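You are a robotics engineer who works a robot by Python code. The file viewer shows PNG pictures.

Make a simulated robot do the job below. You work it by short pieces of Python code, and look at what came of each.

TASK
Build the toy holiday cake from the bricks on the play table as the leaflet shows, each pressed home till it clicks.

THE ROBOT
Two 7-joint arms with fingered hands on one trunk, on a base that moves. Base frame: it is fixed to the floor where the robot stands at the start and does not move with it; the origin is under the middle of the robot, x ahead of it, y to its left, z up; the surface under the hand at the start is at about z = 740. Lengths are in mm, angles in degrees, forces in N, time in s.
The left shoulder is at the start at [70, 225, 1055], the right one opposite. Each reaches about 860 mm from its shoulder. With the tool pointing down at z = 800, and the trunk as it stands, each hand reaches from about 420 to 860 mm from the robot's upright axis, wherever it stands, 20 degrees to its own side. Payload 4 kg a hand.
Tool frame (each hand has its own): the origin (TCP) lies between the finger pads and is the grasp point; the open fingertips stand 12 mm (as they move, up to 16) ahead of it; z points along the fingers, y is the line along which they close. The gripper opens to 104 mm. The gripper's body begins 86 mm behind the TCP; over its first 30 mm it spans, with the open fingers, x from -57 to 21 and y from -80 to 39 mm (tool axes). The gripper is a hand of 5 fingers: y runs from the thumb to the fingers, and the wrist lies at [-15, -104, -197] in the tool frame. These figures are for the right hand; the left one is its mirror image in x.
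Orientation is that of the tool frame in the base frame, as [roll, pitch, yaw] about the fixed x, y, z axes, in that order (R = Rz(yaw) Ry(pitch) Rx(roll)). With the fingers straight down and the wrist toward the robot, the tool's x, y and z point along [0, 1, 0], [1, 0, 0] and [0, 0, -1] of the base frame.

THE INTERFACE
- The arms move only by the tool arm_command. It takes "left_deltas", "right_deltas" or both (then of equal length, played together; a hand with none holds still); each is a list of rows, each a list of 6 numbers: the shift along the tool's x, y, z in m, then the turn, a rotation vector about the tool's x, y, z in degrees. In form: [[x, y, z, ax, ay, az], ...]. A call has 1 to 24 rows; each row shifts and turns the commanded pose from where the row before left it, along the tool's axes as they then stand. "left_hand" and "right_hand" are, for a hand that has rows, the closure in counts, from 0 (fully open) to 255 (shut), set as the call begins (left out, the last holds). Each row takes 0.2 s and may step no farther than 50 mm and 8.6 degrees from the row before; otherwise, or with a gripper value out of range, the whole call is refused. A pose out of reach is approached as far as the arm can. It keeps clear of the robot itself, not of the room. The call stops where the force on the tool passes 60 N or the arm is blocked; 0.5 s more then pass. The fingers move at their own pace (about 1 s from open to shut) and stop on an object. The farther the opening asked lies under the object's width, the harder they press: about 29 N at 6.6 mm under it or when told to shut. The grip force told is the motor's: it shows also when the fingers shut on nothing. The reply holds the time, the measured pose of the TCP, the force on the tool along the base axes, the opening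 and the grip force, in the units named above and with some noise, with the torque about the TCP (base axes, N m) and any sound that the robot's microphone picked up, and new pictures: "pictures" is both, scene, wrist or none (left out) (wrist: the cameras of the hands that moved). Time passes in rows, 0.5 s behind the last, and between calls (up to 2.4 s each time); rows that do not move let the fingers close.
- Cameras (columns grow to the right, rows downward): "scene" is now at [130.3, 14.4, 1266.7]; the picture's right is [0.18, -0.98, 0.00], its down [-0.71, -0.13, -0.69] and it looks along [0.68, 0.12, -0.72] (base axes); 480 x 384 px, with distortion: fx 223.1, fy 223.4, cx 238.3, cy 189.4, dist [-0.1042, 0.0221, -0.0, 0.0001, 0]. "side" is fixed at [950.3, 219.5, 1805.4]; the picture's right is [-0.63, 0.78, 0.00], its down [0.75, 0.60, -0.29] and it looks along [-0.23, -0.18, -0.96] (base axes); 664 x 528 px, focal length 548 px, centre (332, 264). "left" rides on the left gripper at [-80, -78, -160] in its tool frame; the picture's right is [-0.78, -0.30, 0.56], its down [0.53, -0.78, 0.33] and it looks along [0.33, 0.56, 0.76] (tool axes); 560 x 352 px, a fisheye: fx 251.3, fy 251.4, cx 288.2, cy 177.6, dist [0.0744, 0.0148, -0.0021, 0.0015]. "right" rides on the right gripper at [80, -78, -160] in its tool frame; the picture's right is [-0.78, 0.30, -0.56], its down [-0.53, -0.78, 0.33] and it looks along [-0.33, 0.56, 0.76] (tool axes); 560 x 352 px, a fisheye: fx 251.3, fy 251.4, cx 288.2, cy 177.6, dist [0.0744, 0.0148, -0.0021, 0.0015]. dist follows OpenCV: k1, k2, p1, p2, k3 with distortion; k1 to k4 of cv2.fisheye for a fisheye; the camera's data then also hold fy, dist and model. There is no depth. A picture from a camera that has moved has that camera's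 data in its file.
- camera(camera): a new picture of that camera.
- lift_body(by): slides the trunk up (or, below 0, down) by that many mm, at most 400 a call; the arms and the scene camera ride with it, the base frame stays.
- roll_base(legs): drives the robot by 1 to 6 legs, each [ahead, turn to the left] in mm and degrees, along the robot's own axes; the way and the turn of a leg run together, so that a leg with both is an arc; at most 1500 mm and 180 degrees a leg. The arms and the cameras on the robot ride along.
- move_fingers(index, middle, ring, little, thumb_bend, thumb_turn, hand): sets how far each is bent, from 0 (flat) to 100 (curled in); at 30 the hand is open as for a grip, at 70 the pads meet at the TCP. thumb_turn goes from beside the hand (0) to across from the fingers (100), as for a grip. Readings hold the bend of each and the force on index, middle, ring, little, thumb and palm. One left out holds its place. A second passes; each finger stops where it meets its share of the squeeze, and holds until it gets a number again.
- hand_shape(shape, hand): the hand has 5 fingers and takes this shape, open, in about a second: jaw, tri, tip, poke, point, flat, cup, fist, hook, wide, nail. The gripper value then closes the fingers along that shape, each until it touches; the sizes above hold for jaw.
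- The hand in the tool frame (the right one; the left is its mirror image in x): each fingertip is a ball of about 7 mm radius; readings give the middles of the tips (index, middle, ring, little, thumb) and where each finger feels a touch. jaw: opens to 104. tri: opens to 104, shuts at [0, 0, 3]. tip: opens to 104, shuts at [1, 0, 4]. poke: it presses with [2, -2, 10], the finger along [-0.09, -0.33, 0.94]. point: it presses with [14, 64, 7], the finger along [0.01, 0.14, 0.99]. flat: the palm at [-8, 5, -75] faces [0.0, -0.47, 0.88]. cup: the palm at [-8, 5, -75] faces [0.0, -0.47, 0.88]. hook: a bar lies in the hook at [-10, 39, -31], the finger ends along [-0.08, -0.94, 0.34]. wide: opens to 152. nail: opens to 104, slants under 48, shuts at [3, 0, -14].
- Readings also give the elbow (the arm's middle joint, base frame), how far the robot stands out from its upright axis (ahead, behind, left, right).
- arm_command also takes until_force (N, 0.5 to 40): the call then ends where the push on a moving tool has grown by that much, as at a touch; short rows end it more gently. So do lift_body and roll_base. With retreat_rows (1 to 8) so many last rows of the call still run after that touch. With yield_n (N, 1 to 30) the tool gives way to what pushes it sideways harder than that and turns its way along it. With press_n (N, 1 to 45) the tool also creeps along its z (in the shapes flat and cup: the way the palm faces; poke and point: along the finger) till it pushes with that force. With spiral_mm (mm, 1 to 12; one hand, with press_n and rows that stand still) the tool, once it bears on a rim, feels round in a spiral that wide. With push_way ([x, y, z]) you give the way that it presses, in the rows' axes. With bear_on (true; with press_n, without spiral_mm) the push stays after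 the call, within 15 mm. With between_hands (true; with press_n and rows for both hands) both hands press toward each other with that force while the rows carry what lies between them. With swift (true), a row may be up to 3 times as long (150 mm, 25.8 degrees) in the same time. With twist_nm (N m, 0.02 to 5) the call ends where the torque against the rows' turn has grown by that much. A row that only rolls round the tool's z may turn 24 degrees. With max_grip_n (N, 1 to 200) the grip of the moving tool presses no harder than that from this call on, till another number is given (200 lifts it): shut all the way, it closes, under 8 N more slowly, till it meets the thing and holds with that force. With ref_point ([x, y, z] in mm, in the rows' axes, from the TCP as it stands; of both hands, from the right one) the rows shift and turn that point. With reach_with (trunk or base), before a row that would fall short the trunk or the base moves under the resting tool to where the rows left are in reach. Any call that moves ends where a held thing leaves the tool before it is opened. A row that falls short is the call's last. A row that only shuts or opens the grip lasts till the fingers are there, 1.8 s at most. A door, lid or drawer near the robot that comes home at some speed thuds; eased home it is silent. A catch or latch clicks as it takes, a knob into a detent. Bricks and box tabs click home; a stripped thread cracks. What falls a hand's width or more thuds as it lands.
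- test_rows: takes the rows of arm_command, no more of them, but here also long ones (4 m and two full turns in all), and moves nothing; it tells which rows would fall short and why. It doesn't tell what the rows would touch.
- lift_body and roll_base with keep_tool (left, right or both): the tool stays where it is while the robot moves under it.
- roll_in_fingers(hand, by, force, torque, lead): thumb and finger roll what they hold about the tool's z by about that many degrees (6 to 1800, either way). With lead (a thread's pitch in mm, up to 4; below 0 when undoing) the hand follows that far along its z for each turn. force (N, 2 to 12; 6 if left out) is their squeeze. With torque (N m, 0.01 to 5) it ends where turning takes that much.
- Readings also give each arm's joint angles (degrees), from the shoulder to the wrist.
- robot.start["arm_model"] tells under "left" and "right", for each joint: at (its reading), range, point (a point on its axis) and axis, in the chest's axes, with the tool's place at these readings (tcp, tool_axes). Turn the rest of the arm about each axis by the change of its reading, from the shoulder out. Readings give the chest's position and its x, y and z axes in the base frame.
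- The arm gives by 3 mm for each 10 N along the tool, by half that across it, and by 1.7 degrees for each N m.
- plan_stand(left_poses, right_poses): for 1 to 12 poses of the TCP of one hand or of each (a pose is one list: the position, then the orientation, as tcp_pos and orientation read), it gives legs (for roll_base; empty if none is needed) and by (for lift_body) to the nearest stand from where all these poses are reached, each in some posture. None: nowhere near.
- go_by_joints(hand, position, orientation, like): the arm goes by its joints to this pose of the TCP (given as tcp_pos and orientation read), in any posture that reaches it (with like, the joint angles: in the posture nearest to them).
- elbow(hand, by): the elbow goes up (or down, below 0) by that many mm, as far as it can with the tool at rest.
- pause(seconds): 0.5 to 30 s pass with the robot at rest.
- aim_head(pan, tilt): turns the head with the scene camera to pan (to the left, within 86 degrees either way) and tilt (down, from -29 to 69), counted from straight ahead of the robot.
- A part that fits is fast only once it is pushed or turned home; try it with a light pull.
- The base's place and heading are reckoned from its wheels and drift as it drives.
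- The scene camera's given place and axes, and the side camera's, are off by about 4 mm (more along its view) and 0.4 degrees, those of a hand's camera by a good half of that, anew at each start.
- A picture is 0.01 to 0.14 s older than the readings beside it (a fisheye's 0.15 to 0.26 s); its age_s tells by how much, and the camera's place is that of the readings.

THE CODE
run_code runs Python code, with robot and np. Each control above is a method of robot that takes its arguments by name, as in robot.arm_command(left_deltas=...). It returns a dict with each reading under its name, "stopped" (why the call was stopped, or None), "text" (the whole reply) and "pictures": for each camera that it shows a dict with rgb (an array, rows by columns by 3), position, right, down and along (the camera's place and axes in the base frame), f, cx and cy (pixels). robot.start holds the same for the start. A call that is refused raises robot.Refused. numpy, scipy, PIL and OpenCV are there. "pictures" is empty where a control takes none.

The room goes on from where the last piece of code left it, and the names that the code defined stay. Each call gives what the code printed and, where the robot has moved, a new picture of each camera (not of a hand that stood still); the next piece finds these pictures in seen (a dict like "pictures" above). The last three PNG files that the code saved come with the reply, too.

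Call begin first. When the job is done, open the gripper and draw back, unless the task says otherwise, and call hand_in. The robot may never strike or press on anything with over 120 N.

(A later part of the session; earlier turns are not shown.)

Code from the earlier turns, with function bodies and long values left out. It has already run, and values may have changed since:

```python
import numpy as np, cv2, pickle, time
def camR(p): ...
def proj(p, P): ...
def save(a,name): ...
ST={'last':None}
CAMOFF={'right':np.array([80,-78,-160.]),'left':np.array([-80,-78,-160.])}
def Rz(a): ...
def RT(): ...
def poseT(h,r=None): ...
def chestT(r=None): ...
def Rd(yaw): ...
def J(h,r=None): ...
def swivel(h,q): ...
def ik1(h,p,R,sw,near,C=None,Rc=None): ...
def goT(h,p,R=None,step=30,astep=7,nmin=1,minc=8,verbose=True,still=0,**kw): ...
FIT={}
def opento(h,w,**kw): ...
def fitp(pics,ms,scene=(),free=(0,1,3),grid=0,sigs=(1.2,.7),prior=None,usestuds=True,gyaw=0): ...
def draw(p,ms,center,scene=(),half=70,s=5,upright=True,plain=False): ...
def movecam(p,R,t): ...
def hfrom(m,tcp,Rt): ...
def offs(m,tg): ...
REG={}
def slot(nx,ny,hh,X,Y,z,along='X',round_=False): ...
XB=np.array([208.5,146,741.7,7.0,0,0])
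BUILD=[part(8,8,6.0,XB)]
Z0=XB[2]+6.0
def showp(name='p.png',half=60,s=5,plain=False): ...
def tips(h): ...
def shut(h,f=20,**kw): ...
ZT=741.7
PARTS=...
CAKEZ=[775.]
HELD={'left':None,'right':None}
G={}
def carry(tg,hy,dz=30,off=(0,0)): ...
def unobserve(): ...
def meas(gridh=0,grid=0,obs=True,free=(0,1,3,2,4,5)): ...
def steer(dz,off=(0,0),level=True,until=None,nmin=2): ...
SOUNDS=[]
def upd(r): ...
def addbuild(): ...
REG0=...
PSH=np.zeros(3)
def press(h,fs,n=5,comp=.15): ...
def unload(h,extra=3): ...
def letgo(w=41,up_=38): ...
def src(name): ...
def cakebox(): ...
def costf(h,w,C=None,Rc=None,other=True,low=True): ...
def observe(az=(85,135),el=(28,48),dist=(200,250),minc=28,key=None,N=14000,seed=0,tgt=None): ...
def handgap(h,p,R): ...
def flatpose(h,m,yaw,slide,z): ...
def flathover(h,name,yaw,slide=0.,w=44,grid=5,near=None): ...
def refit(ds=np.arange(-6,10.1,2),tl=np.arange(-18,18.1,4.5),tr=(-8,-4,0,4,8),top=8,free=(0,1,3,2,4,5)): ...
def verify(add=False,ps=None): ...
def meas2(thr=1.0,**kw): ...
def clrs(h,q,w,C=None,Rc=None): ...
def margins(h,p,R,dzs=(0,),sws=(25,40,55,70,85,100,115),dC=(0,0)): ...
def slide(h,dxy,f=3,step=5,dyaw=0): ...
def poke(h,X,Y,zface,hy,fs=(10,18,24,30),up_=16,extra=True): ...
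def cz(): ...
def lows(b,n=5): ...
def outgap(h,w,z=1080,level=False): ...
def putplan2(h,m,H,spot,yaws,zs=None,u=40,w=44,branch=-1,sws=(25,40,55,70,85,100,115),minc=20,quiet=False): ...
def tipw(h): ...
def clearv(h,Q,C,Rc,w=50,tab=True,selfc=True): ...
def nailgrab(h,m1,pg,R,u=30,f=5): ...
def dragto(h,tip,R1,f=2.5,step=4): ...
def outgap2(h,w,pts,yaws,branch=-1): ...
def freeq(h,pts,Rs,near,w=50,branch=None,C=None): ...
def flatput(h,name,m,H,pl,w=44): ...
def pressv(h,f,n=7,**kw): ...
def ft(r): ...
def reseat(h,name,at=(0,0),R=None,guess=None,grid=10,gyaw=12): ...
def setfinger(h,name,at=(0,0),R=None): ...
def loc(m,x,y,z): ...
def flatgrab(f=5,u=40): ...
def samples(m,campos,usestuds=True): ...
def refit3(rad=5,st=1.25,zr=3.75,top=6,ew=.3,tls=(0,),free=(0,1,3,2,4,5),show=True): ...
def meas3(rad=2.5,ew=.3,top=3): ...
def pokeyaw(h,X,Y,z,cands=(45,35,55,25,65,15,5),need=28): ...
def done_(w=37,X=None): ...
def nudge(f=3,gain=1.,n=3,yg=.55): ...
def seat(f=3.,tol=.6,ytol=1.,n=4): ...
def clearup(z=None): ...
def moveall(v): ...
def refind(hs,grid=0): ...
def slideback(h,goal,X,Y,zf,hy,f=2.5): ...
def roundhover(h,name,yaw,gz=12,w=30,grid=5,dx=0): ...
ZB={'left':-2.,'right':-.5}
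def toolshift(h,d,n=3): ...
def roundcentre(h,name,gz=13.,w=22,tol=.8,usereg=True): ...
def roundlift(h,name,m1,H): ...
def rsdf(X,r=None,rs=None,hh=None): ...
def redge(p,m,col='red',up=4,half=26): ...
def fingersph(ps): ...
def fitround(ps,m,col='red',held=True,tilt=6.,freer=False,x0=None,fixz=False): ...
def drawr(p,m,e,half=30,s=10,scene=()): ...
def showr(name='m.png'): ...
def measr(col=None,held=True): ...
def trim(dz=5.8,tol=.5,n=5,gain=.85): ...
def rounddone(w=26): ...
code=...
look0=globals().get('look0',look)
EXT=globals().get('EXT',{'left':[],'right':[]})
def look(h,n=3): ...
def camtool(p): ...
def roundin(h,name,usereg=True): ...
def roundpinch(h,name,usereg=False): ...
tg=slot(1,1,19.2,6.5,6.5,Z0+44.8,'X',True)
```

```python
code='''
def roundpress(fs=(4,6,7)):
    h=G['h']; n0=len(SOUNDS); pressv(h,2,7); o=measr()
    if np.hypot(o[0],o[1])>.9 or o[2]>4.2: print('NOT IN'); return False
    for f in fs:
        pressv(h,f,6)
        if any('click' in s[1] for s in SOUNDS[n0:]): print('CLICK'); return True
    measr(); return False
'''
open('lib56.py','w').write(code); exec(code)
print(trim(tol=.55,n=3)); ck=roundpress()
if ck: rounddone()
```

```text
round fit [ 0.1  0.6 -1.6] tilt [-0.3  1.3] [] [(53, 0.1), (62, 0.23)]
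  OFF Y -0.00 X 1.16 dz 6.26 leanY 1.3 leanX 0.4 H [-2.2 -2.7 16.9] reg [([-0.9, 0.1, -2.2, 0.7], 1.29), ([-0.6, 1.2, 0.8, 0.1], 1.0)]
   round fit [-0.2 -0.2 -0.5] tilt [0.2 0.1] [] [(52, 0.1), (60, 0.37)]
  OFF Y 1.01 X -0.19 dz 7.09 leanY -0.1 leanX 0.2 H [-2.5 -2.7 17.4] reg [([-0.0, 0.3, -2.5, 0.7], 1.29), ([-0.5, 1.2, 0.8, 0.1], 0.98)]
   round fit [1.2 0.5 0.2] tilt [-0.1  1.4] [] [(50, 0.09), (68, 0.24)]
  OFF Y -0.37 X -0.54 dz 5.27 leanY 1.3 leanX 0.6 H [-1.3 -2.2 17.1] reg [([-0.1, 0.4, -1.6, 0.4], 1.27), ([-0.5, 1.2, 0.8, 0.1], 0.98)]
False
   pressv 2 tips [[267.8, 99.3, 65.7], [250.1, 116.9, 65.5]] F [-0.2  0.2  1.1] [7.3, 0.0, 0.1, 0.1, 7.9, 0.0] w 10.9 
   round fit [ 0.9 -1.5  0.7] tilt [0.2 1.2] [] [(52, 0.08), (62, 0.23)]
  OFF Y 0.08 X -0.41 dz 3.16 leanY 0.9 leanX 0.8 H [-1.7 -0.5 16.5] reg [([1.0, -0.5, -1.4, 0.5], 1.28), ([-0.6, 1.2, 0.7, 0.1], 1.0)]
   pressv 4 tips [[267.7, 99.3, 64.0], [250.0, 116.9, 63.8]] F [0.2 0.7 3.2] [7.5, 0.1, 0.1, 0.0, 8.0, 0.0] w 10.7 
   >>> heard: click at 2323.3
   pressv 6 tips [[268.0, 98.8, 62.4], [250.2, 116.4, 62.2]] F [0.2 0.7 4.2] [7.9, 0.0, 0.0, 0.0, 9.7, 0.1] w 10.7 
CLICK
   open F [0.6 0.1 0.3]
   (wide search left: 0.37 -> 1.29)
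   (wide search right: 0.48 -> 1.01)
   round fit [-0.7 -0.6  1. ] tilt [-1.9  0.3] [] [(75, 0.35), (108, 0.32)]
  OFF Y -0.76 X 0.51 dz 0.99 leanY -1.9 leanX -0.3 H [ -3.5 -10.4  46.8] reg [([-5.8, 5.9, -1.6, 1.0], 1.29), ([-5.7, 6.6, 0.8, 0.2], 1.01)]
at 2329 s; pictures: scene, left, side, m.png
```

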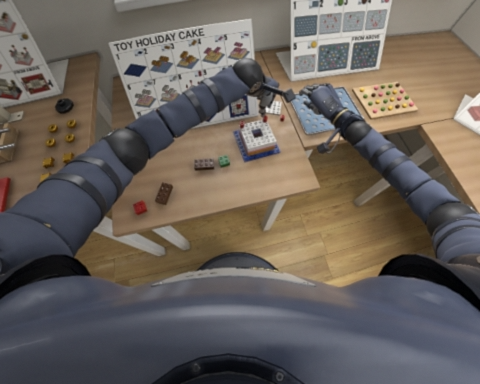

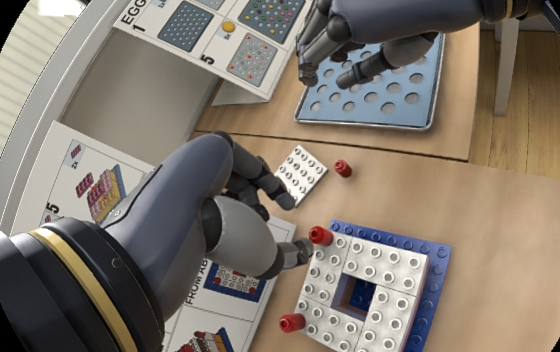

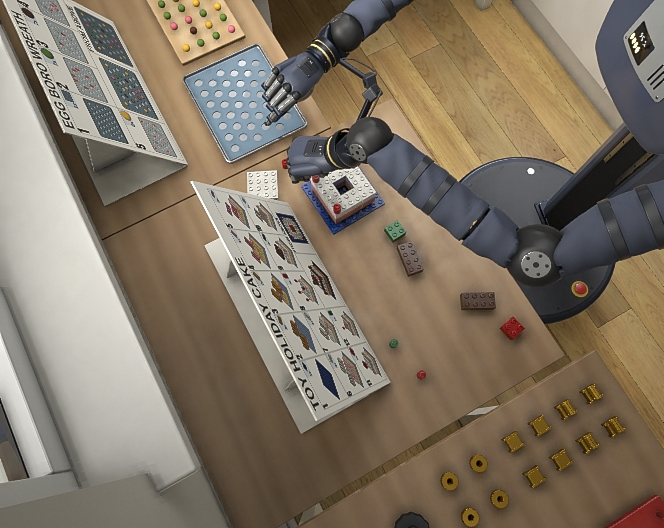

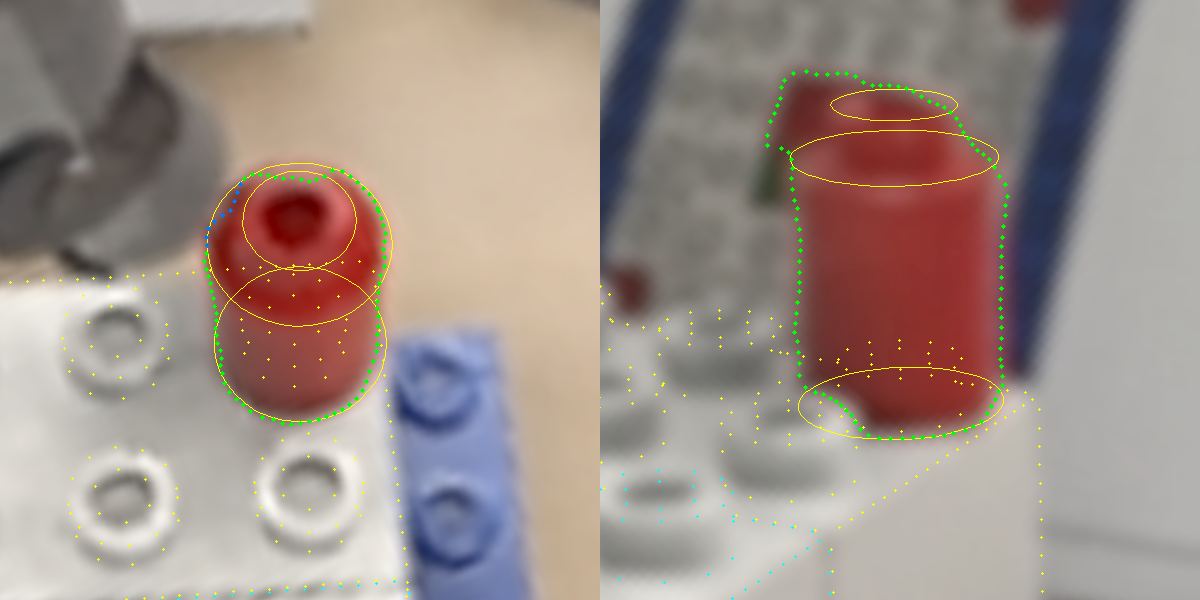

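```python
addbuild()
h='left'; p=poseT(h)[0]; goT(h,[p[0]-10,p[1]+20,CAKEZ[0]+55],verbose=False)
unobserve()
m1=roundhover('left','red1',-15,gz=11.5)
m1,H=roundcentre('left','red1',usereg=False,w=24)
```

```text
plate now [209.  150.8   3.5]
  path 8 clr [60, 100, 120, 122, 134, 156, 187]
  real clr [99, 156, 199]
r T [ 119.1 -129.3 1051.2] yaw 14.8 tilt [-0.1  0.1] F [0.8 0.3 0.1] w 20.5 gf 0.0 q [ 55  67 -35 100  83 -76  -4] clr 357 table 58 stop None []
  path 10 clr [45, 48, 52, 56, 38, 24, 24, 30, 28]
  real clr [46, 52, 63, 56, 37, 23, 29, 35, 27]
l T [261.2 547.  796.3] yaw -14.9 tilt [ 0.  -0.4] F [-0.3 -0.  -0.1] w 26.7 gf 0.0 q [  6  34  -6 106  28 -70  14] clr 29 lstuff 10 stop None []
  part [262.8 544.6 741.7  19.9] moved [ 1.2 -1.5  0. ] s 1.3 [83]
  grasp clr (13.4, 'lstuff', 11)
Traceback (most recent call last):
  File "code249", line 4, in <module>
    m1=roundhover('left','red1',-15,gz=11.5)
RuntimeError: tight
at 2343 s; pictures: scene, right, left, side, p.png
```

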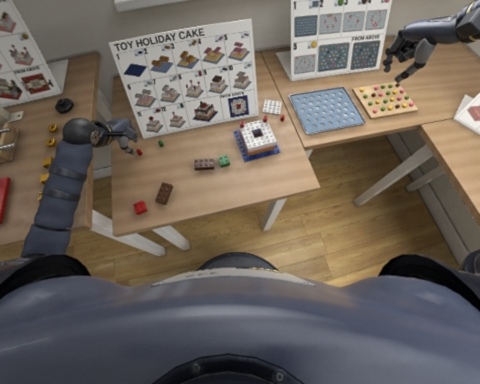

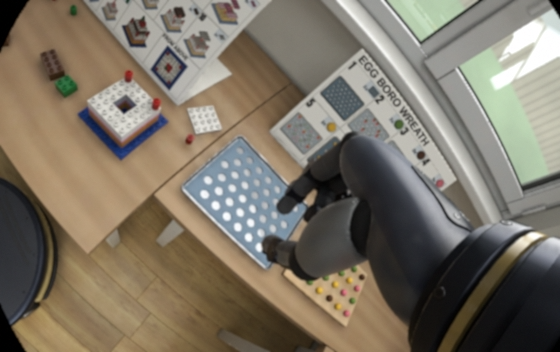

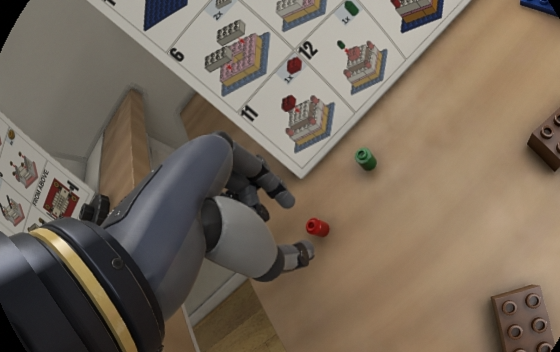

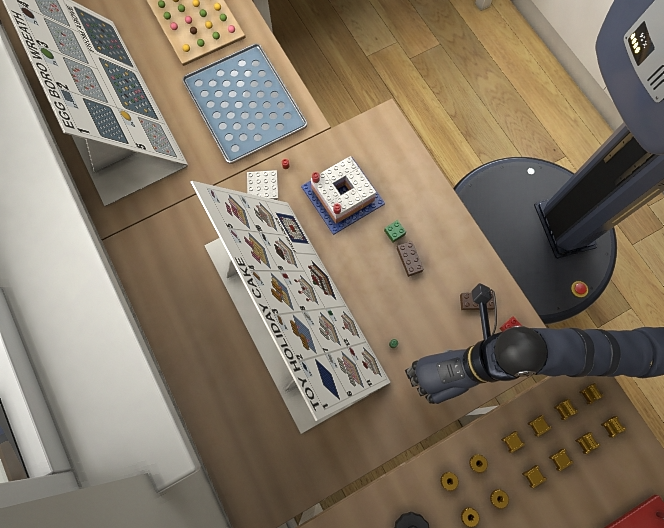

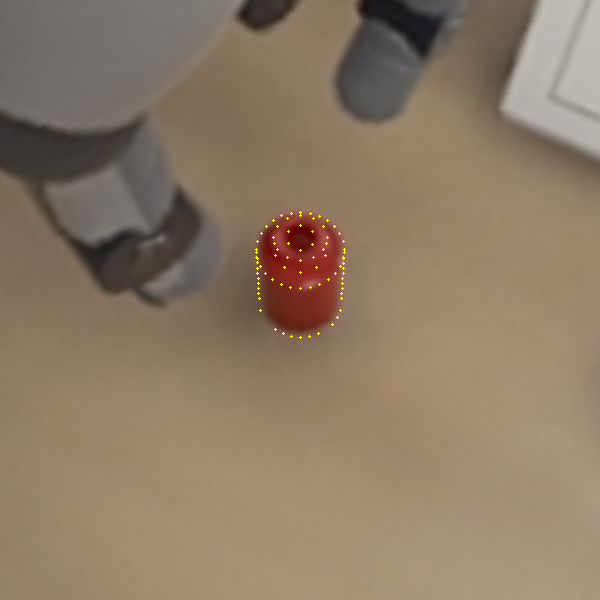

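```python
h='left'; PARTS['red1']=ST['fp'][1]; C,Rc=chestT(); print(swivel(h,J(h)))
for yaw in (-15,-5,5,15,25):
    for sw in (25,40,55,70):
        R=Rd(yaw); p=np.r_[PARTS['red1']['x'][:2],ZT+14.5]
        q,mg=ik1(h,p,R,sw,J(h)); print(yaw,sw,round(mg),np.round(q),[k[:2] for k in clrs(h,q,30) if k[0] not in('table',)][:3])
```

```text
40.194368309158
-15 25 43 [  4.  21.   3. 101.  21. -68.   0.] [('ltable', 16), ('leaf', 20), ('lstuff', 26)]
-15 40 43 [  5.  32.  -7. 101.  26. -64.  12.] [('lstuff', 13), ('leaf', 20), ('ltable', 27)]
-15 55 43 [  8.  43. -19. 101.  29. -58.  24.] [('leaf', 20), ('lstuff', 25), ('ltable', 48)]
-15 70 43 [ 16.  53. -35. 101.  31. -52.  37.] [('leaf', 20), ('lkit', 37), ('lstuff', 47)]
-5 25 42 [  4.  21.   0. 102.  13. -70.  14.] [('ltable', 19), ('leaf', 20), ('lstuff', 34)]
-5 40 42 [  5.  32. -10. 102.  17. -66.  26.] [('lstuff', 18), ('leaf', 20), ('ltable', 26)]
-5 55 42 [  9.  43. -23. 102.  21. -62.  39.] [('leaf', 20), ('lstuff', 26), ('ltable', 49)]
-5 70 42 [ 18.  52. -39. 102.  24. -58.  51.] [('leaf', 20), ('lkit', 39), ('lstuff', 49)]
5 25 41 [  5.  20.  -3. 103.   5. -72.  27.] [('ltable', 22), ('leaf', 23), ('lstuff', 43)]
5 40 41 [  7.  32. -13. 103.  10. -71.  39.] [('lstuff', 22), ('leaf', 23), ('ltable', 25)]
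5 55 41 [ 11.  42. -26. 103.  15. -68.  52.] [('leaf', 23), ('lstuff', 27), ('ltable', 49)]
5 70 41 [ 21.  52. -43. 103.  19. -65.  64.] [('leaf', 23), ('lkit', 35), ('lstuff', 50)]
15 25 39 [  6.  20.  -6. 102.  -2. -76.  39.] [('ltable', 26), ('leaf', 27), ('lstuff', 48)]
15 40 39 [  9.  31. -17. 102.   4. -76.  51.] [('lstuff', 24), ('ltable', 25), ('leaf', 27)]
15 55 40 [ 14.  42. -30. 102.  10. -75.  63.] [('lstuff', 27), ('leaf', 27), ('ltable', 49)]
15 70 42 [ 24.  50. -47. 102.  16. -72.  76.] [('leaf', 27), ('lkit', 33), ('ltable', 49)]
25 25 33 [  8.  20.  -9. 101.  -7. -82.  50.] [('ltable', 29), ('leaf', 32), ('lstuff', 52)]
25 40 33 [ 11.  31. -20. 101.   0. -82.  62.] [('ltable', 25), ('lstuff', 27), ('leaf', 32)]
25 55 34 [ 18.  41. -34. 101.   8. -81.  74.] [('lstuff', 29), ('leaf', 32), ('ltable', 48)]
25 70 36 [ 28.  49. -52. 101.  15. -79.  86.] [('leaf', 32), ('lkit', 35), ('ltable', 48)]
at 2343 s; pictures: none, as the robot has not moved
```

```python
s=open('lib48.py').read().replace("grid=5,dx=0):","grid=5,dx=0,sws=(40,55,70,85)):").replace("R,sws=(40,55,70,85),w=w","R,sws=sws,w=w")
open('lib57.py','w').write(s); exec(s)
m1=roundhover('left','red1',10,gz=11.5,sws=(62,))
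m1,H=roundcentre('left','red1',usereg=False,w=24)
```

```text
path 5 clr [27, 43, 44, 28]
  real clr [42, 44, 44, 28]
l T [261.3 546.1 795.8] yaw 10.2 tilt [0.1 0.1] F [ 0.2 -0.6 -0.4] w 26.7 gf 0.0 q [ 18  48 -32 108  18 -76  62] clr 45 leaf 56 stop None []
  part [263.3 543.7 741.7  19.9] moved [ 0.5 -0.9  0. ] s 1.25 [74]
  grasp clr (23.9, 'leaf', 56)
  part [261.9 545.5 741.7  19.9] moved [-1.4  1.8  0. ] s 1.26 [58]
  part [262.9 543.6 741.7  19.9] moved [ 1.1 -1.9  0. ] s 1.06 [70]
  in tool [-2.2  0.6 15.3] tips [[-0.5, 21.9, 4.6], [-0.4, -23.1, 3.6]]
  in tool [-0.4  1.1 16.5] px [293.3 219.7] s 1.09 tips [[-0.5, 21.9, 4.6], [-0.4, -23.1, 3.6]]
  in tool [-1.  -1.2 15.7] px [294.5 221.6] s 1.08 tips [[-0.7, 19.6, 4.0], [0.2, -20.6, 3.0]]
at 2354 s; pictures: scene, left, side, p.png, h.png
```

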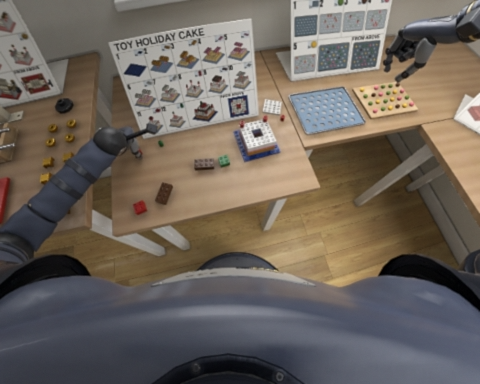

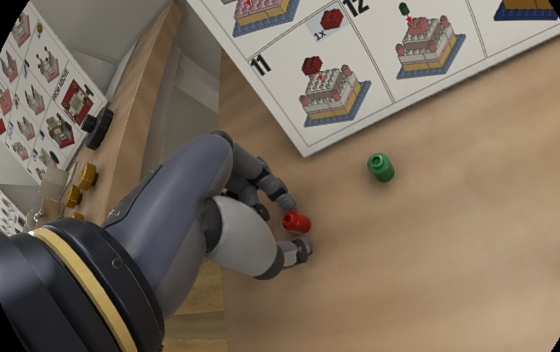

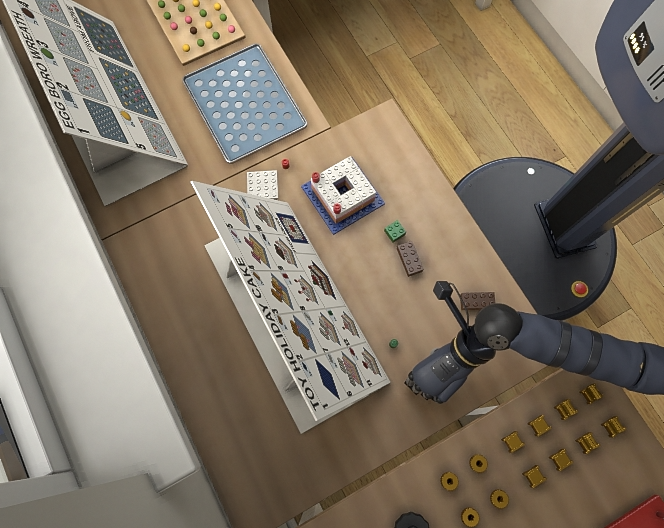

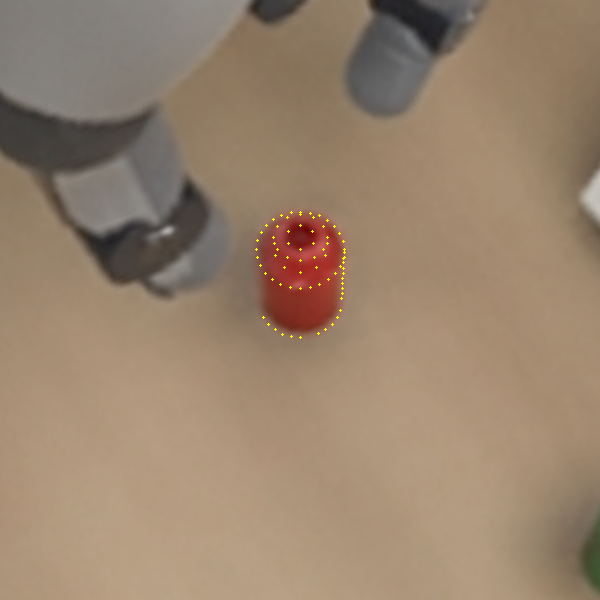

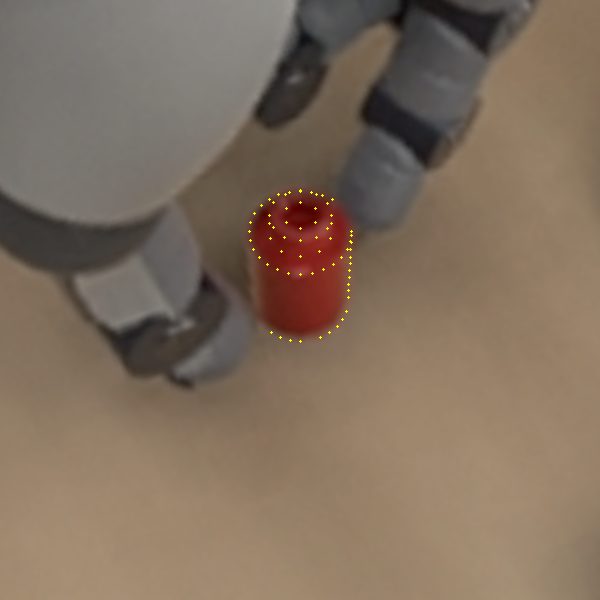

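```python
roundpinch('left','red1')
tg=slot(1,1,19.2,1.5,1.5,Z0+44.8,'X',True)
carry(tg,-45,dz=28)
observe(az=(200,250),el=(15,32),N=40000,tgt=tg['x'][:3]+[15,-10,5])
meas(grid=2.5); measr(); steer(12); measr(); steer(6.3,level=False,until=3); measr()
```

```text
l T [263.9 544.8 756.1] yaw 9.8 tilt [-0.4  0.2] F [0.1 0.1 0.1] w 11.9 gf 3.9 q [ 16  46 -33 102  14 -70  62] clr 31 leaf 56 stop None []
  tips [[-0.4, 12.4, 3.9], [0.4, -14.1, 2.9]] [4.1, 0.1, 0.0, 0.0, 4.0, 0.0]
  in tool [-0.9 -1.7 15.7] px [294.5 222.2] s 1.08 tips [[-0.4, 12.4, 3.9], [0.4, -14.1, 2.9]]
l T [264.  544.8 756.1] yaw 9.8 tilt [-0.4  0.2] F [-0.1 -0.1 -0.1] w 12.8 gf 7.6 q [ 16  46 -33 102  14 -70  62] clr 30 leaf 56 stop None []
  tips [[-0.3, 12.3, 3.5], [0.2, -12.1, 3.3]] [6.9, 0.1, 0.0, 0.0, 6.9, 0.0]
  in tool [-0.5 -1.7 15.7] px [294.1 222.5] s 1.14 tips [[-0.3, 12.3, 3.5], [0.2, -12.1, 3.3]]
  lifted [[-0.3, 12.3, 3.5], [0.2, -12.1, 3.3]] [6.9, 0.1, 0.0, 0.0, 7.0, 0.0]
  path 7 clr [32, 45, 39, 38, 47, 36]
  real clr [49, 43, 40, 49, 54, 36]
l T [168.2 187.4 869.4] yaw -44.9 tilt [0.1 0.4] F [ 0.1 -0.1 -0.1] w 12.8 gf 8.4 q [ 39  11 -53 102  22 -82  28] clr 93 ltable 6 stop None []
l T [169.  187.6 836.7] yaw -45.3 tilt [-0.4 -0.3] F [-0.5 -0.3 -1.1] w 12.8 gf 7.9 q [ 37  12 -54  99  21 -77  27] clr 81 ltable 6 stop None []
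  obs c 44 [  5.  37. -29. 104. -23.  -5.  34.] [194.  51. 854.] az/el [205.  19.] 207 los 1.00
  path 9 clr [226, 187, 154, 126, 104, 92, 88, 35]
  real clr [126, 89, 35]
r T [194.7  52.  854.1] yaw 39.8 tilt [-48.6 -23.9] F [-0.3 -0.5 -0.2] w 20.5 gf 0.1 q [  5  37 -29 104 -18  -5  29] clr 120 table 38 stop None []
  reg [([0.6, -0.4, -1.6, -0.1, 0.1, -0.1], np.float64(1.25), 1996), ([0.9, -1.0, -1.9, 0.0, -0.0, 0.2], np.float64(0.99), 2349)] held [-0.2 -1.  -0.8  0.  -2.   1.9] 1.09 [27, 63]
  OFF Y -0.79 X 1.51 dz 29.50 yaw 0.00 tilt -3.1 0.4
   round fit [-0.3  0.6 -0.1] tilt [-0.8  1.6] [] [(55, 0.15), (61, 0.27)]
  OFF Y -1.30 X 1.01 dz 29.67 leanY 1.7 leanX 0.4 H [-2.1 -1.8 16.6] reg [([0.6, -0.4, -1.9, -0.2], 1.27), ([1.1, -0.8, -2.0, 0.1], 1.02)]
   round fit [ 0.7 -0.8  0.7] tilt [ 0.4 -2.3] [] [(47, 0.07), (74, 0.24)]
  OFF Y -0.00 X -0.06 dz 13.32 leanY -2.0 leanX -1.1 H [-2.2 -0.7 15.9] reg [([0.7, -1.9, -3.0, -0.3], 1.26), ([1.0, -0.8, -1.9, 0.1], 1.04)]
   round fit [ 0.8  0.7 -1.4] tilt [ 0.3 -0.7] [] [(46, 0.07), (70, 0.13)]
  OFF Y -1.20 X 0.04 dz 6.16 leanY -0.7 leanX -0.3 H [-1.2 -0.6 17.3] reg [([1.2, -0.9, -3.0, -0.4], 1.27), ([1.0, -0.7, -1.8, 0.2], 1.02)]
at 2378 s; pictures: scene, right, left, side, h.png, m.png
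```

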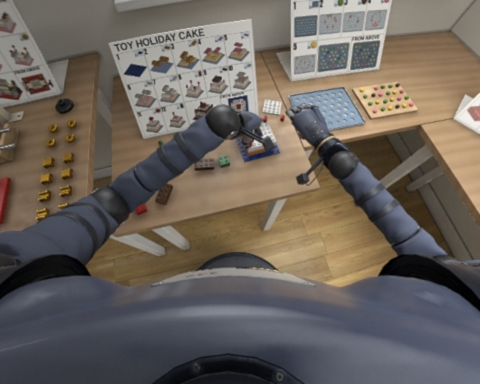

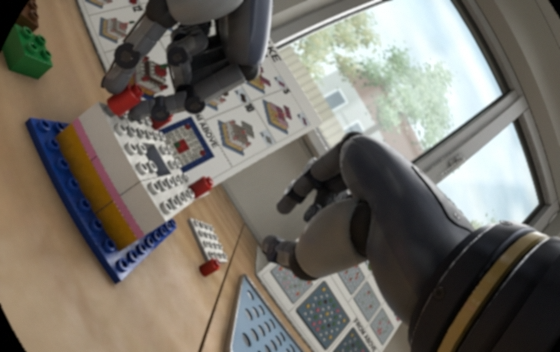

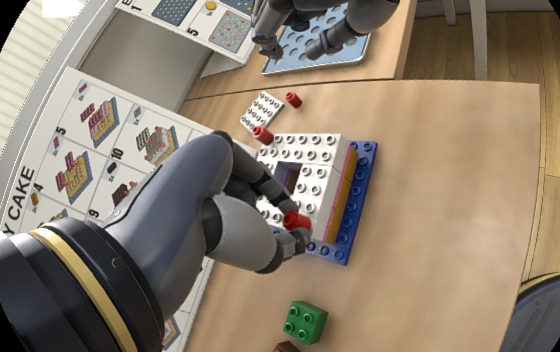

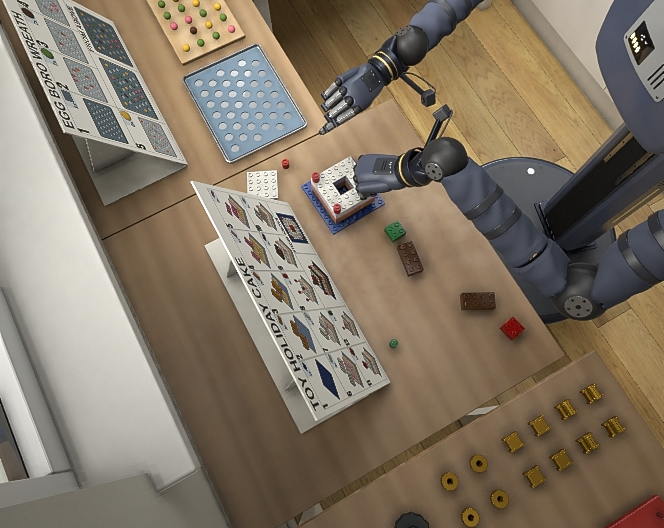

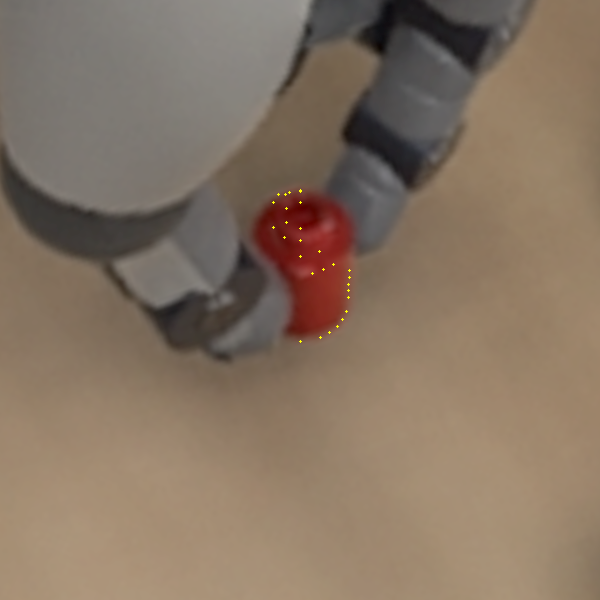

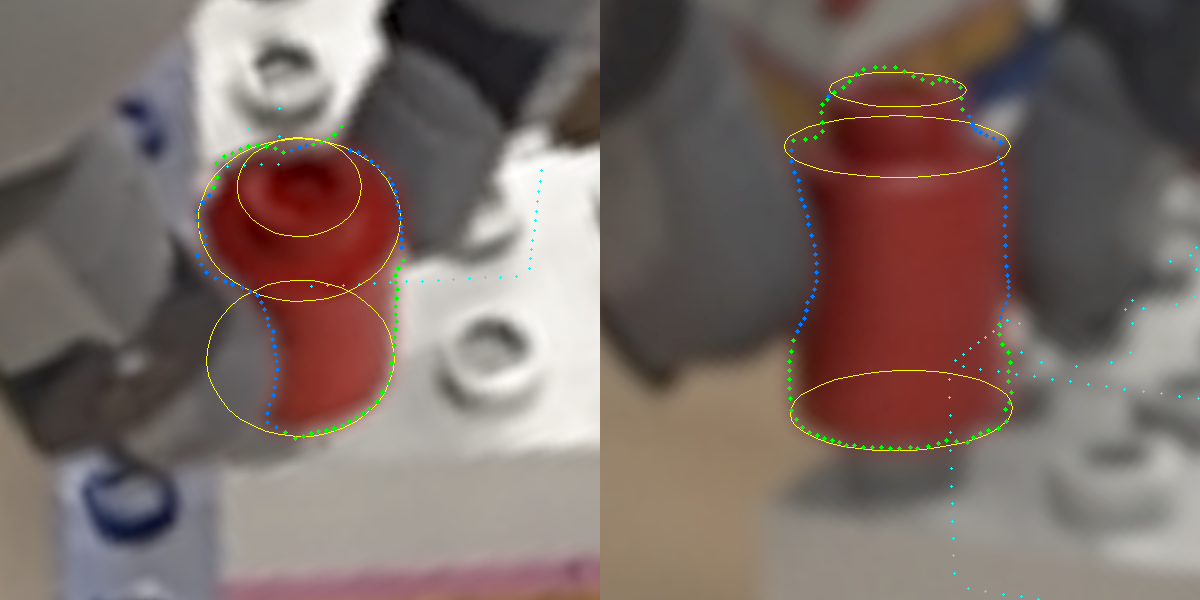

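```python
code='''
def rounddone(w=26):
    h=G['h']; upd(robot.arm_command(**{h+'_deltas':[[0.]*6]*4,h+'_hand':255},max_grip_n=2)); PSH[:]=0
    r=opento(h,w); HELD[h]=None; print('   open F',np.round(RT().T@np.array(r[h+'_wrist_force']),1),'tips',tips(h).tolist())
    goT(h,poseT(h)[0]+[0,0,34],step=6,minc=None,verbose=False); G['mm']=G['tg']; return measr(held=False)
def showr(name='m.png'): save(np.hstack([drawr(p,ST['m'],e,scene=BUILD[-8:]) for p,e in zip(ST['ps'],ST['E'])]),name)
'''
open('lib58.py','w').write(code); exec(code)
print(trim(tol=.6,n=3,gain=.7)); ck=roundpress()
if ck: rounddone()
```

```text
round fit [-0.6 -1.1  0.7] tilt [0.2 1.1] [] [(50, 0.12), (73, 0.15)]
  OFF Y -0.88 X 0.80 dz 6.18 leanY 0.8 leanX 0.8 H [-2.4 -0.3 16.6] reg [([1.5, -0.2, -3.3, -0.3], 1.3), ([1.1, -0.7, -1.9, 0.2], 1.03)]
   round fit [ 0.8  1.2 -0.9] tilt [ 1.9 -0.6] [] [(46, 0.09), (73, 0.18)]
  OFF Y 1.35 X -0.27 dz 5.80 leanY -1.6 leanX 1.1 H [-1.  -0.7 17.6] reg [([1.4, -0.3, -3.9, -0.5], 1.28), ([1.0, -0.7, -1.9, 0.2], 1.02)]
   round fit [-0.1  0.1  1.2] tilt [ 2.  -0.8] [] [(41, 0.08), (72, 0.14)]
  OFF Y -0.01 X -0.25 dz 6.14 leanY -1.9 leanX 1.0 H [-0.9 -0.8 16.4] reg [([1.0, -1.2, -3.2, -0.4], 1.26), ([1.1, -0.7, -1.9, 0.2], 1.03)]
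False
   pressv 2 tips [[177.9, 179.5, 65.9], [161.4, 197.7, 66.3]] F [0.2 0.2 1.4] [7.5, 0.1, 0.0, 0.1, 7.7, 0.0] w 12.9 
   round fit [ 0.1  1.7 -0.2] tilt [-1.9  2.9] [] [(42, 0.14), (75, 0.22)]
  OFF Y -0.14 X -0.32 dz 4.69 leanY 3.5 leanX 0.3 H [ 0.3 -2.  16.5] reg [([1.7, 0.5, -2.8, -0.3], 1.26), ([1.1, -0.8, -1.9, 0.2], 1.01)]
NOT IN
at 2385 s; pictures: scene, side, m.png
```

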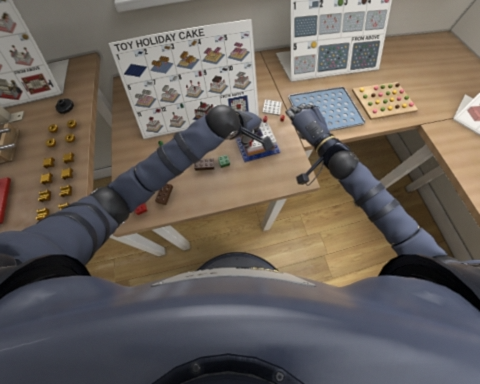

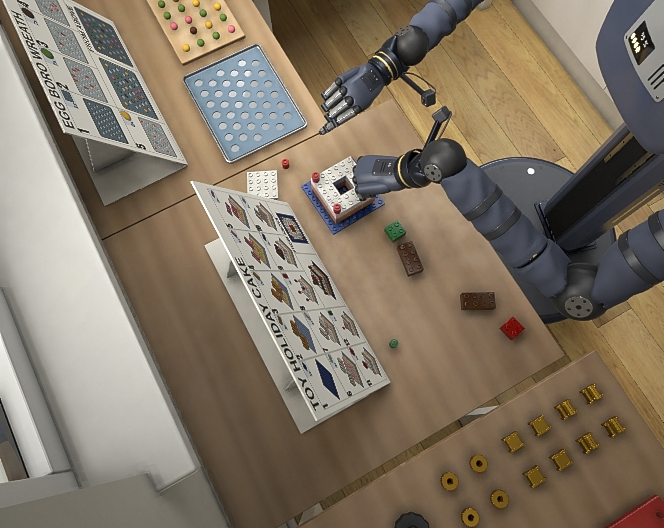

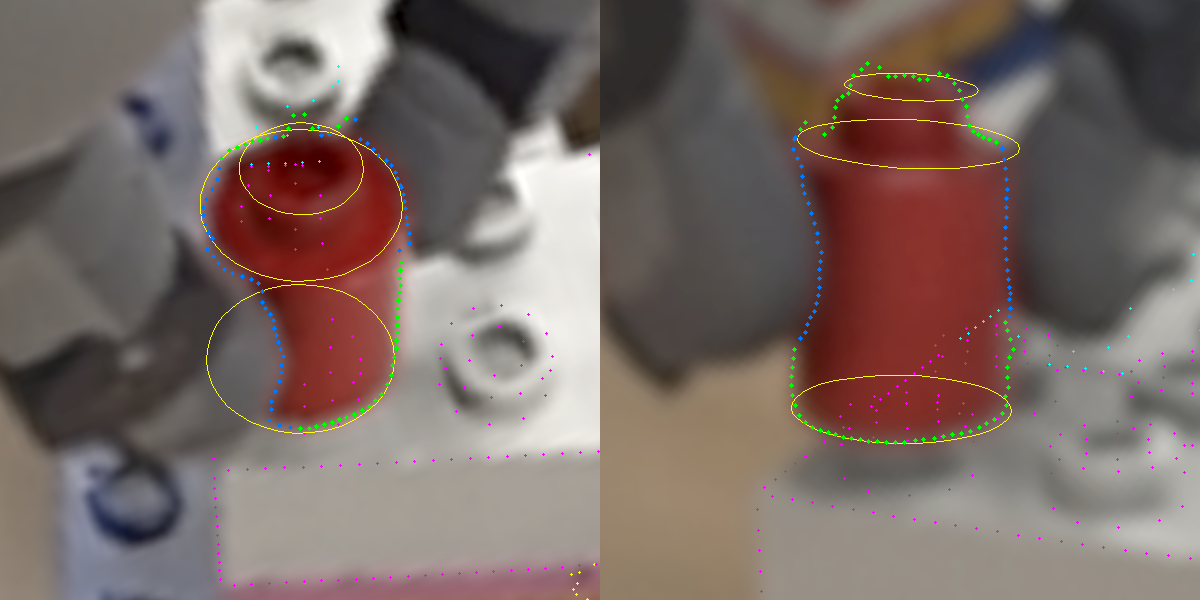

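```python
n0=len(SOUNDS); pressv('left',4,6); o=measr(); print(SOUNDS[n0:])
```

```text
pressv 4 tips [[178.0, 179.7, 65.5], [161.6, 197.9, 65.9]] F [0.5 0.9 3.5] [7.6, 0.0, 0.0, 0.0, 7.9, 0.1] w 12.9 
   round fit [-0.4 -0.4  0.5] tilt [-2.8  3.1] [] [(44, 0.1), (72, 0.19)]
  OFF Y -0.31 X -0.18 dz 4.64 leanY 4.1 leanX -0.3 H [-0.2 -2.  16. ] reg [([1.5, 0.4, -2.6, -0.5], 1.29), ([1.0, -0.8, -1.8, 0.2], 1.02)]
[]
at 2388 s; pictures: scene, side, m.png
```

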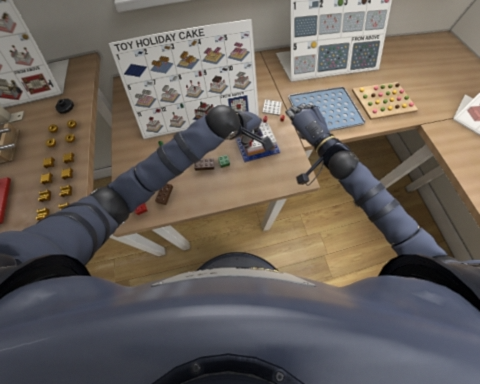

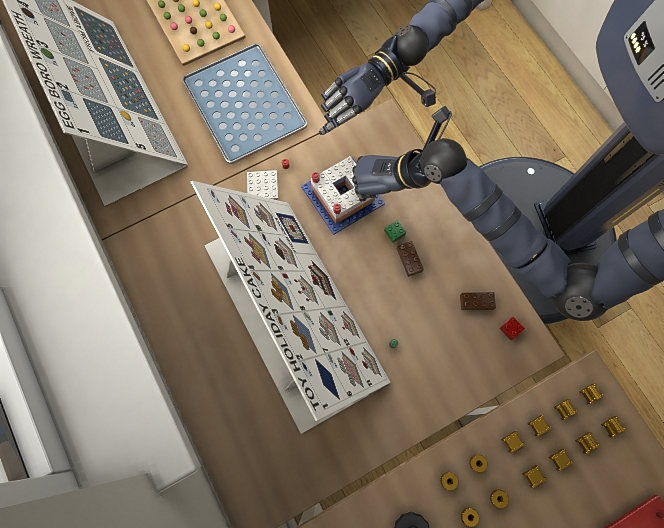

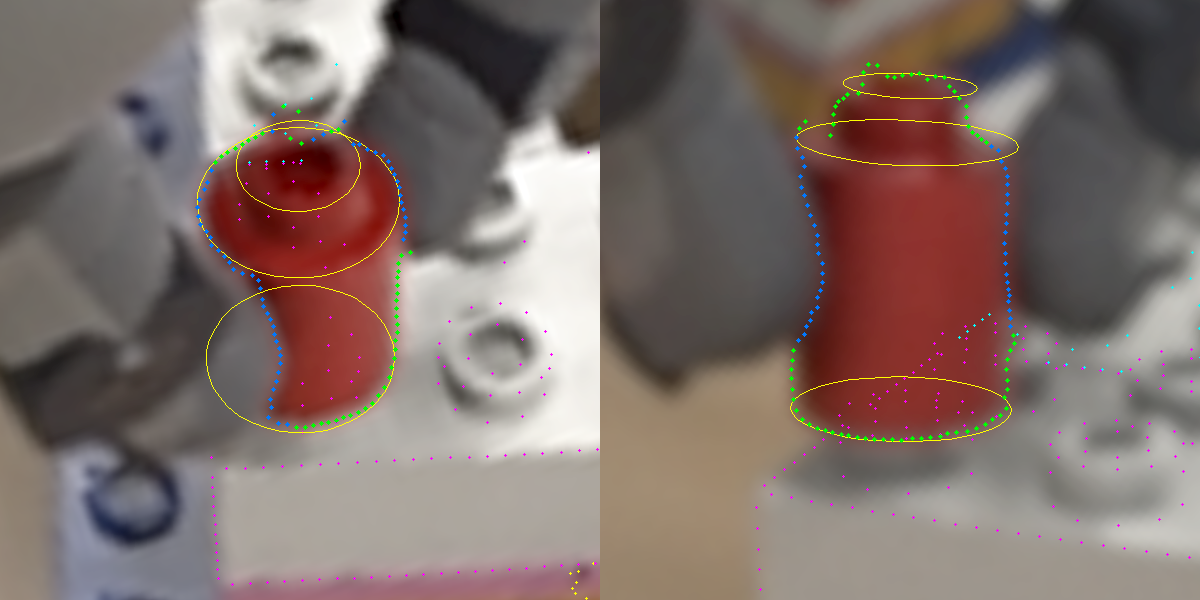

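```python
for tl in (1.,2.,6.):
    for z in (4.1,):
        m0=dict(G['mm'],x=np.r_[G['mm']['x'][:2],G['tg']['x'][2]+z,G['mm']['x'][3],0,0])
        m1=fitround(G['ps'],m0,tilt=tl,fixz=True); o=offs(m1,G['tg']); print(tl,z,'Y %.2f X %.2f dz %.2f'%(o[0],-o[1],o[2]))
m1=fitround(G['ps'],m0,tilt=1,fixz=True); ST['m']=m1; showr()
save(np.hstack([draw(p,BUILD,m1['x'][:3],half=50,s=6) for p in G['ps']]),'p.png')
```

```text
round fit [0.4 0.1 0.7] tilt [-0.3  0.5] [] [(44, 0.12), (73, 0.21)]
1.0 4.1 Y 0.13 X -0.22 dz 4.80
   round fit [0.3 0.1 0.5] tilt [-1.5  2.4] [] [(44, 0.11), (73, 0.19)]
2.0 4.1 Y -0.02 X -0.26 dz 4.61
   round fit [0.2 0.1 0.5] tilt [-1.8  2.5] [] [(44, 0.09), (73, 0.22)]
6.0 4.1 Y -0.09 X -0.23 dz 4.63
   round fit [0.4 0.1 0.7] tilt [-0.3  0.5] [] [(44, 0.12), (73, 0.21)]
at 2388 s; pictures: m.png, p.png
```

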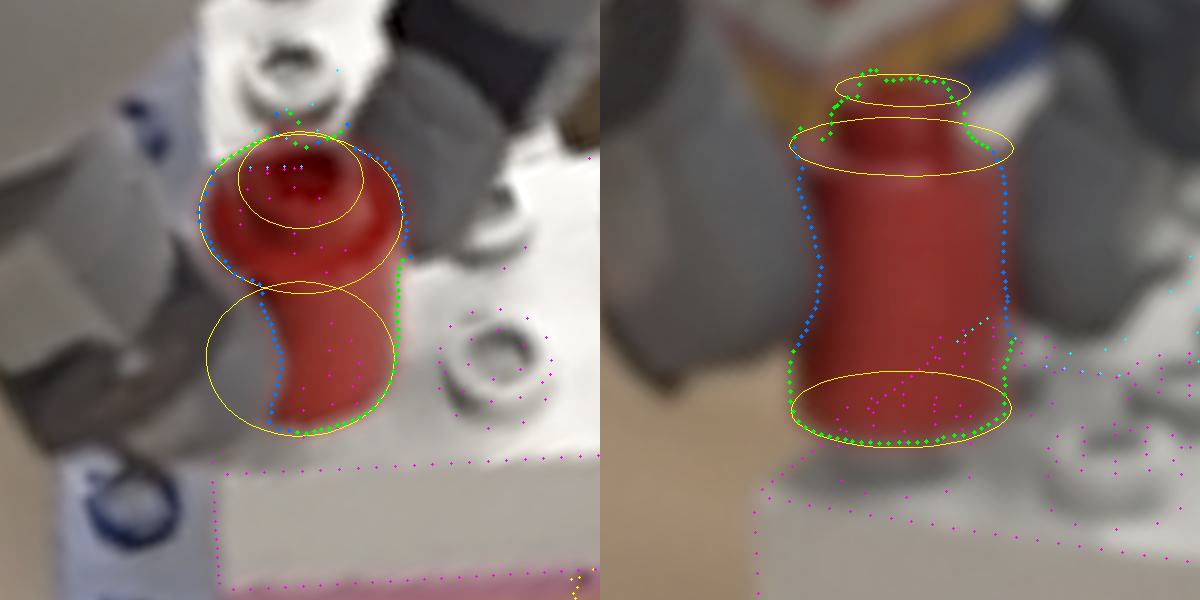

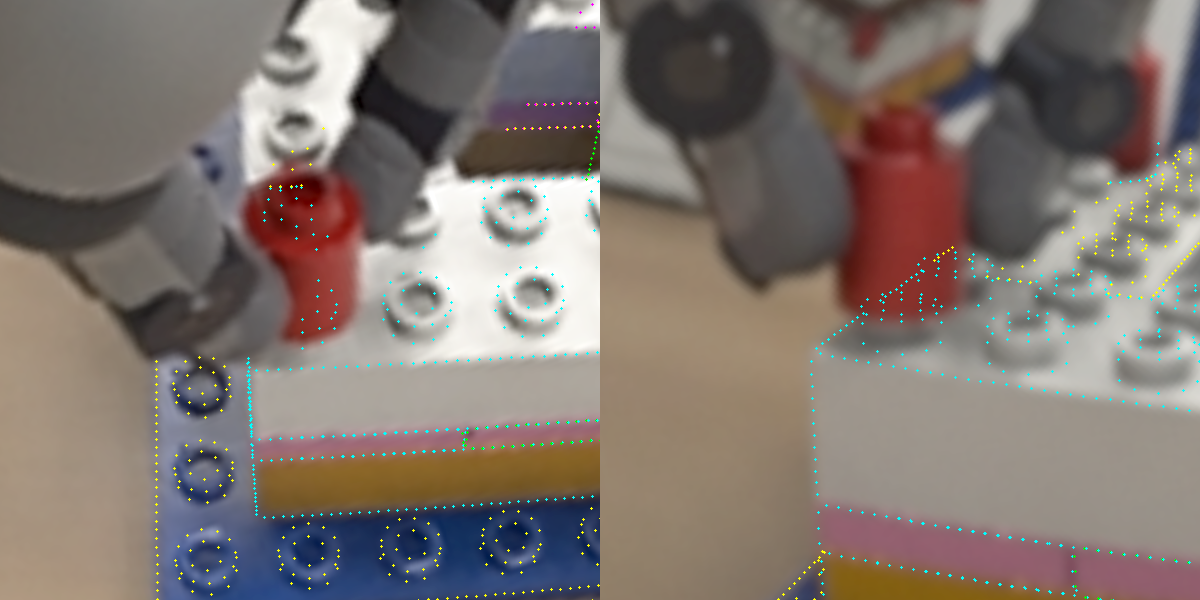

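```python
code='''
def rnudge(dY,dX,f=1.5,n=3):
    h=G['h']; R=poseT(h)[1]; d=R.T@(Rz(XB[3])@np.array([dY,-dX,0]))
    rows=[[float(x) for x in d/n/1000]+[0.]*3]*n+[[0.]*6]*3
    r=upd(robot.arm_command(**{h+'_deltas':rows},press_n=f,push_way=[float(x) for x in R.T@[0,0,-1.]])); print('   nudge tips',np.round(tipw(h)-[0,0,ZT],1).tolist(),'F',np.round(RT().T@np.array(r[h+'_wrist_force']),1)); return measr()
'''
open('lib59.py','w').write(code); exec(code)
o=rnudge(-.9,.2,f=2)
```

```text
nudge tips [[177.9, 180.5, 63.4], [159.0, 198.9, 64.0]] F [ 0.6 -0.3  2.5]
   round fit [ 0.4 -2.9  0.1] tilt [0.8 1.2] [] [(48, 0.1), (69, 0.25)]
  OFF Y -0.72 X -0.03 dz 3.57 leanY 0.5 leanX 1.4 H [-2.   0.4 15.9] reg [([1.7, -1.2, -2.7, -0.5], 1.29), ([1.1, -0.4, -1.9, 0.1], 1.02)]
at 2390 s; pictures: scene, side, m.png
```

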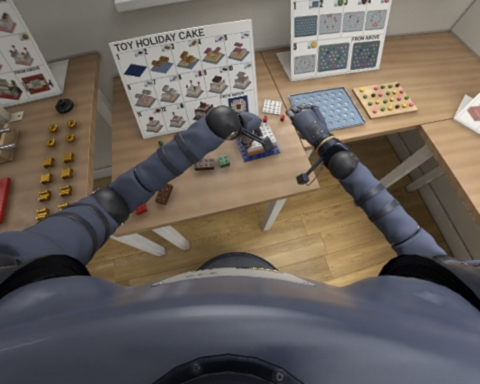

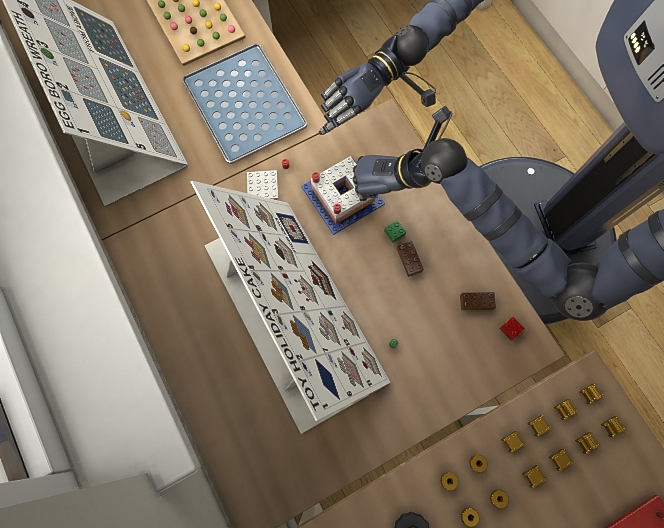

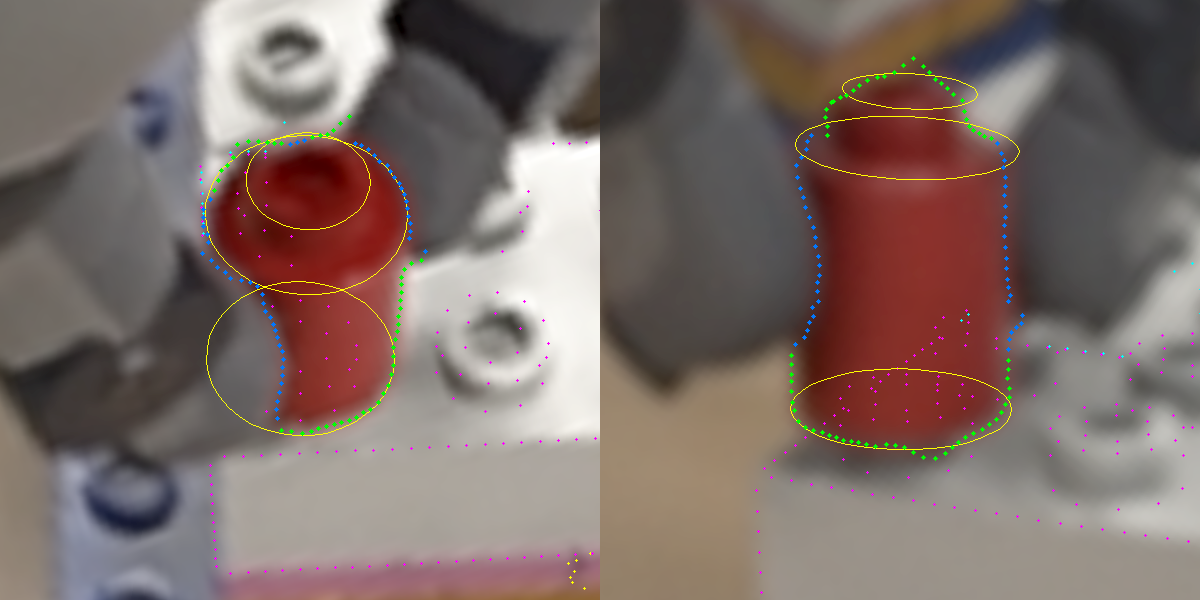

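```python
n0=len(SOUNDS)
for f in (4,6,7):
    pressv('left',f,6)
    if SOUNDS[n0:]: break
if any('click' in s[1] for s in SOUNDS[n0:]): rounddone()
else: measr()
```

```text
pressv 4 tips [[176.6, 179.6, 61.9], [158.1, 198.1, 62.5]] F [-0.   0.1  3.2] [7.5, 0.0, 0.0, 0.0, 7.6, 0.1] w 12.8 
   >>> heard: click at 2392.9
   pressv 6 tips [[176.6, 178.1, 60.3], [158.1, 196.7, 60.9]] F [0.3 0.7 3.5] [7.6, 0.0, 0.0, 0.0, 7.8, 0.0] w 12.8 
   open F [-0.7  0.6  0.8] tips [[0.3, 22.4, 4.1], [0.6, -21.1, 3.8]]
   round fit [-0.6 -0.   0.8] tilt [-3.3 -0.5] [] [(82, 0.42), (108, 0.21)]
  OFF Y -0.56 X -0.03 dz 0.83 leanY -3.3 leanX 0.5 H [-0.5  7.2 45.9] reg [([7.0, -7.3, -2.5, -0.4], 1.29), ([7.2, -6.0, -2.0, -0.1], 0.98)]
at 2398 s; pictures: scene, left, side, m.png
```

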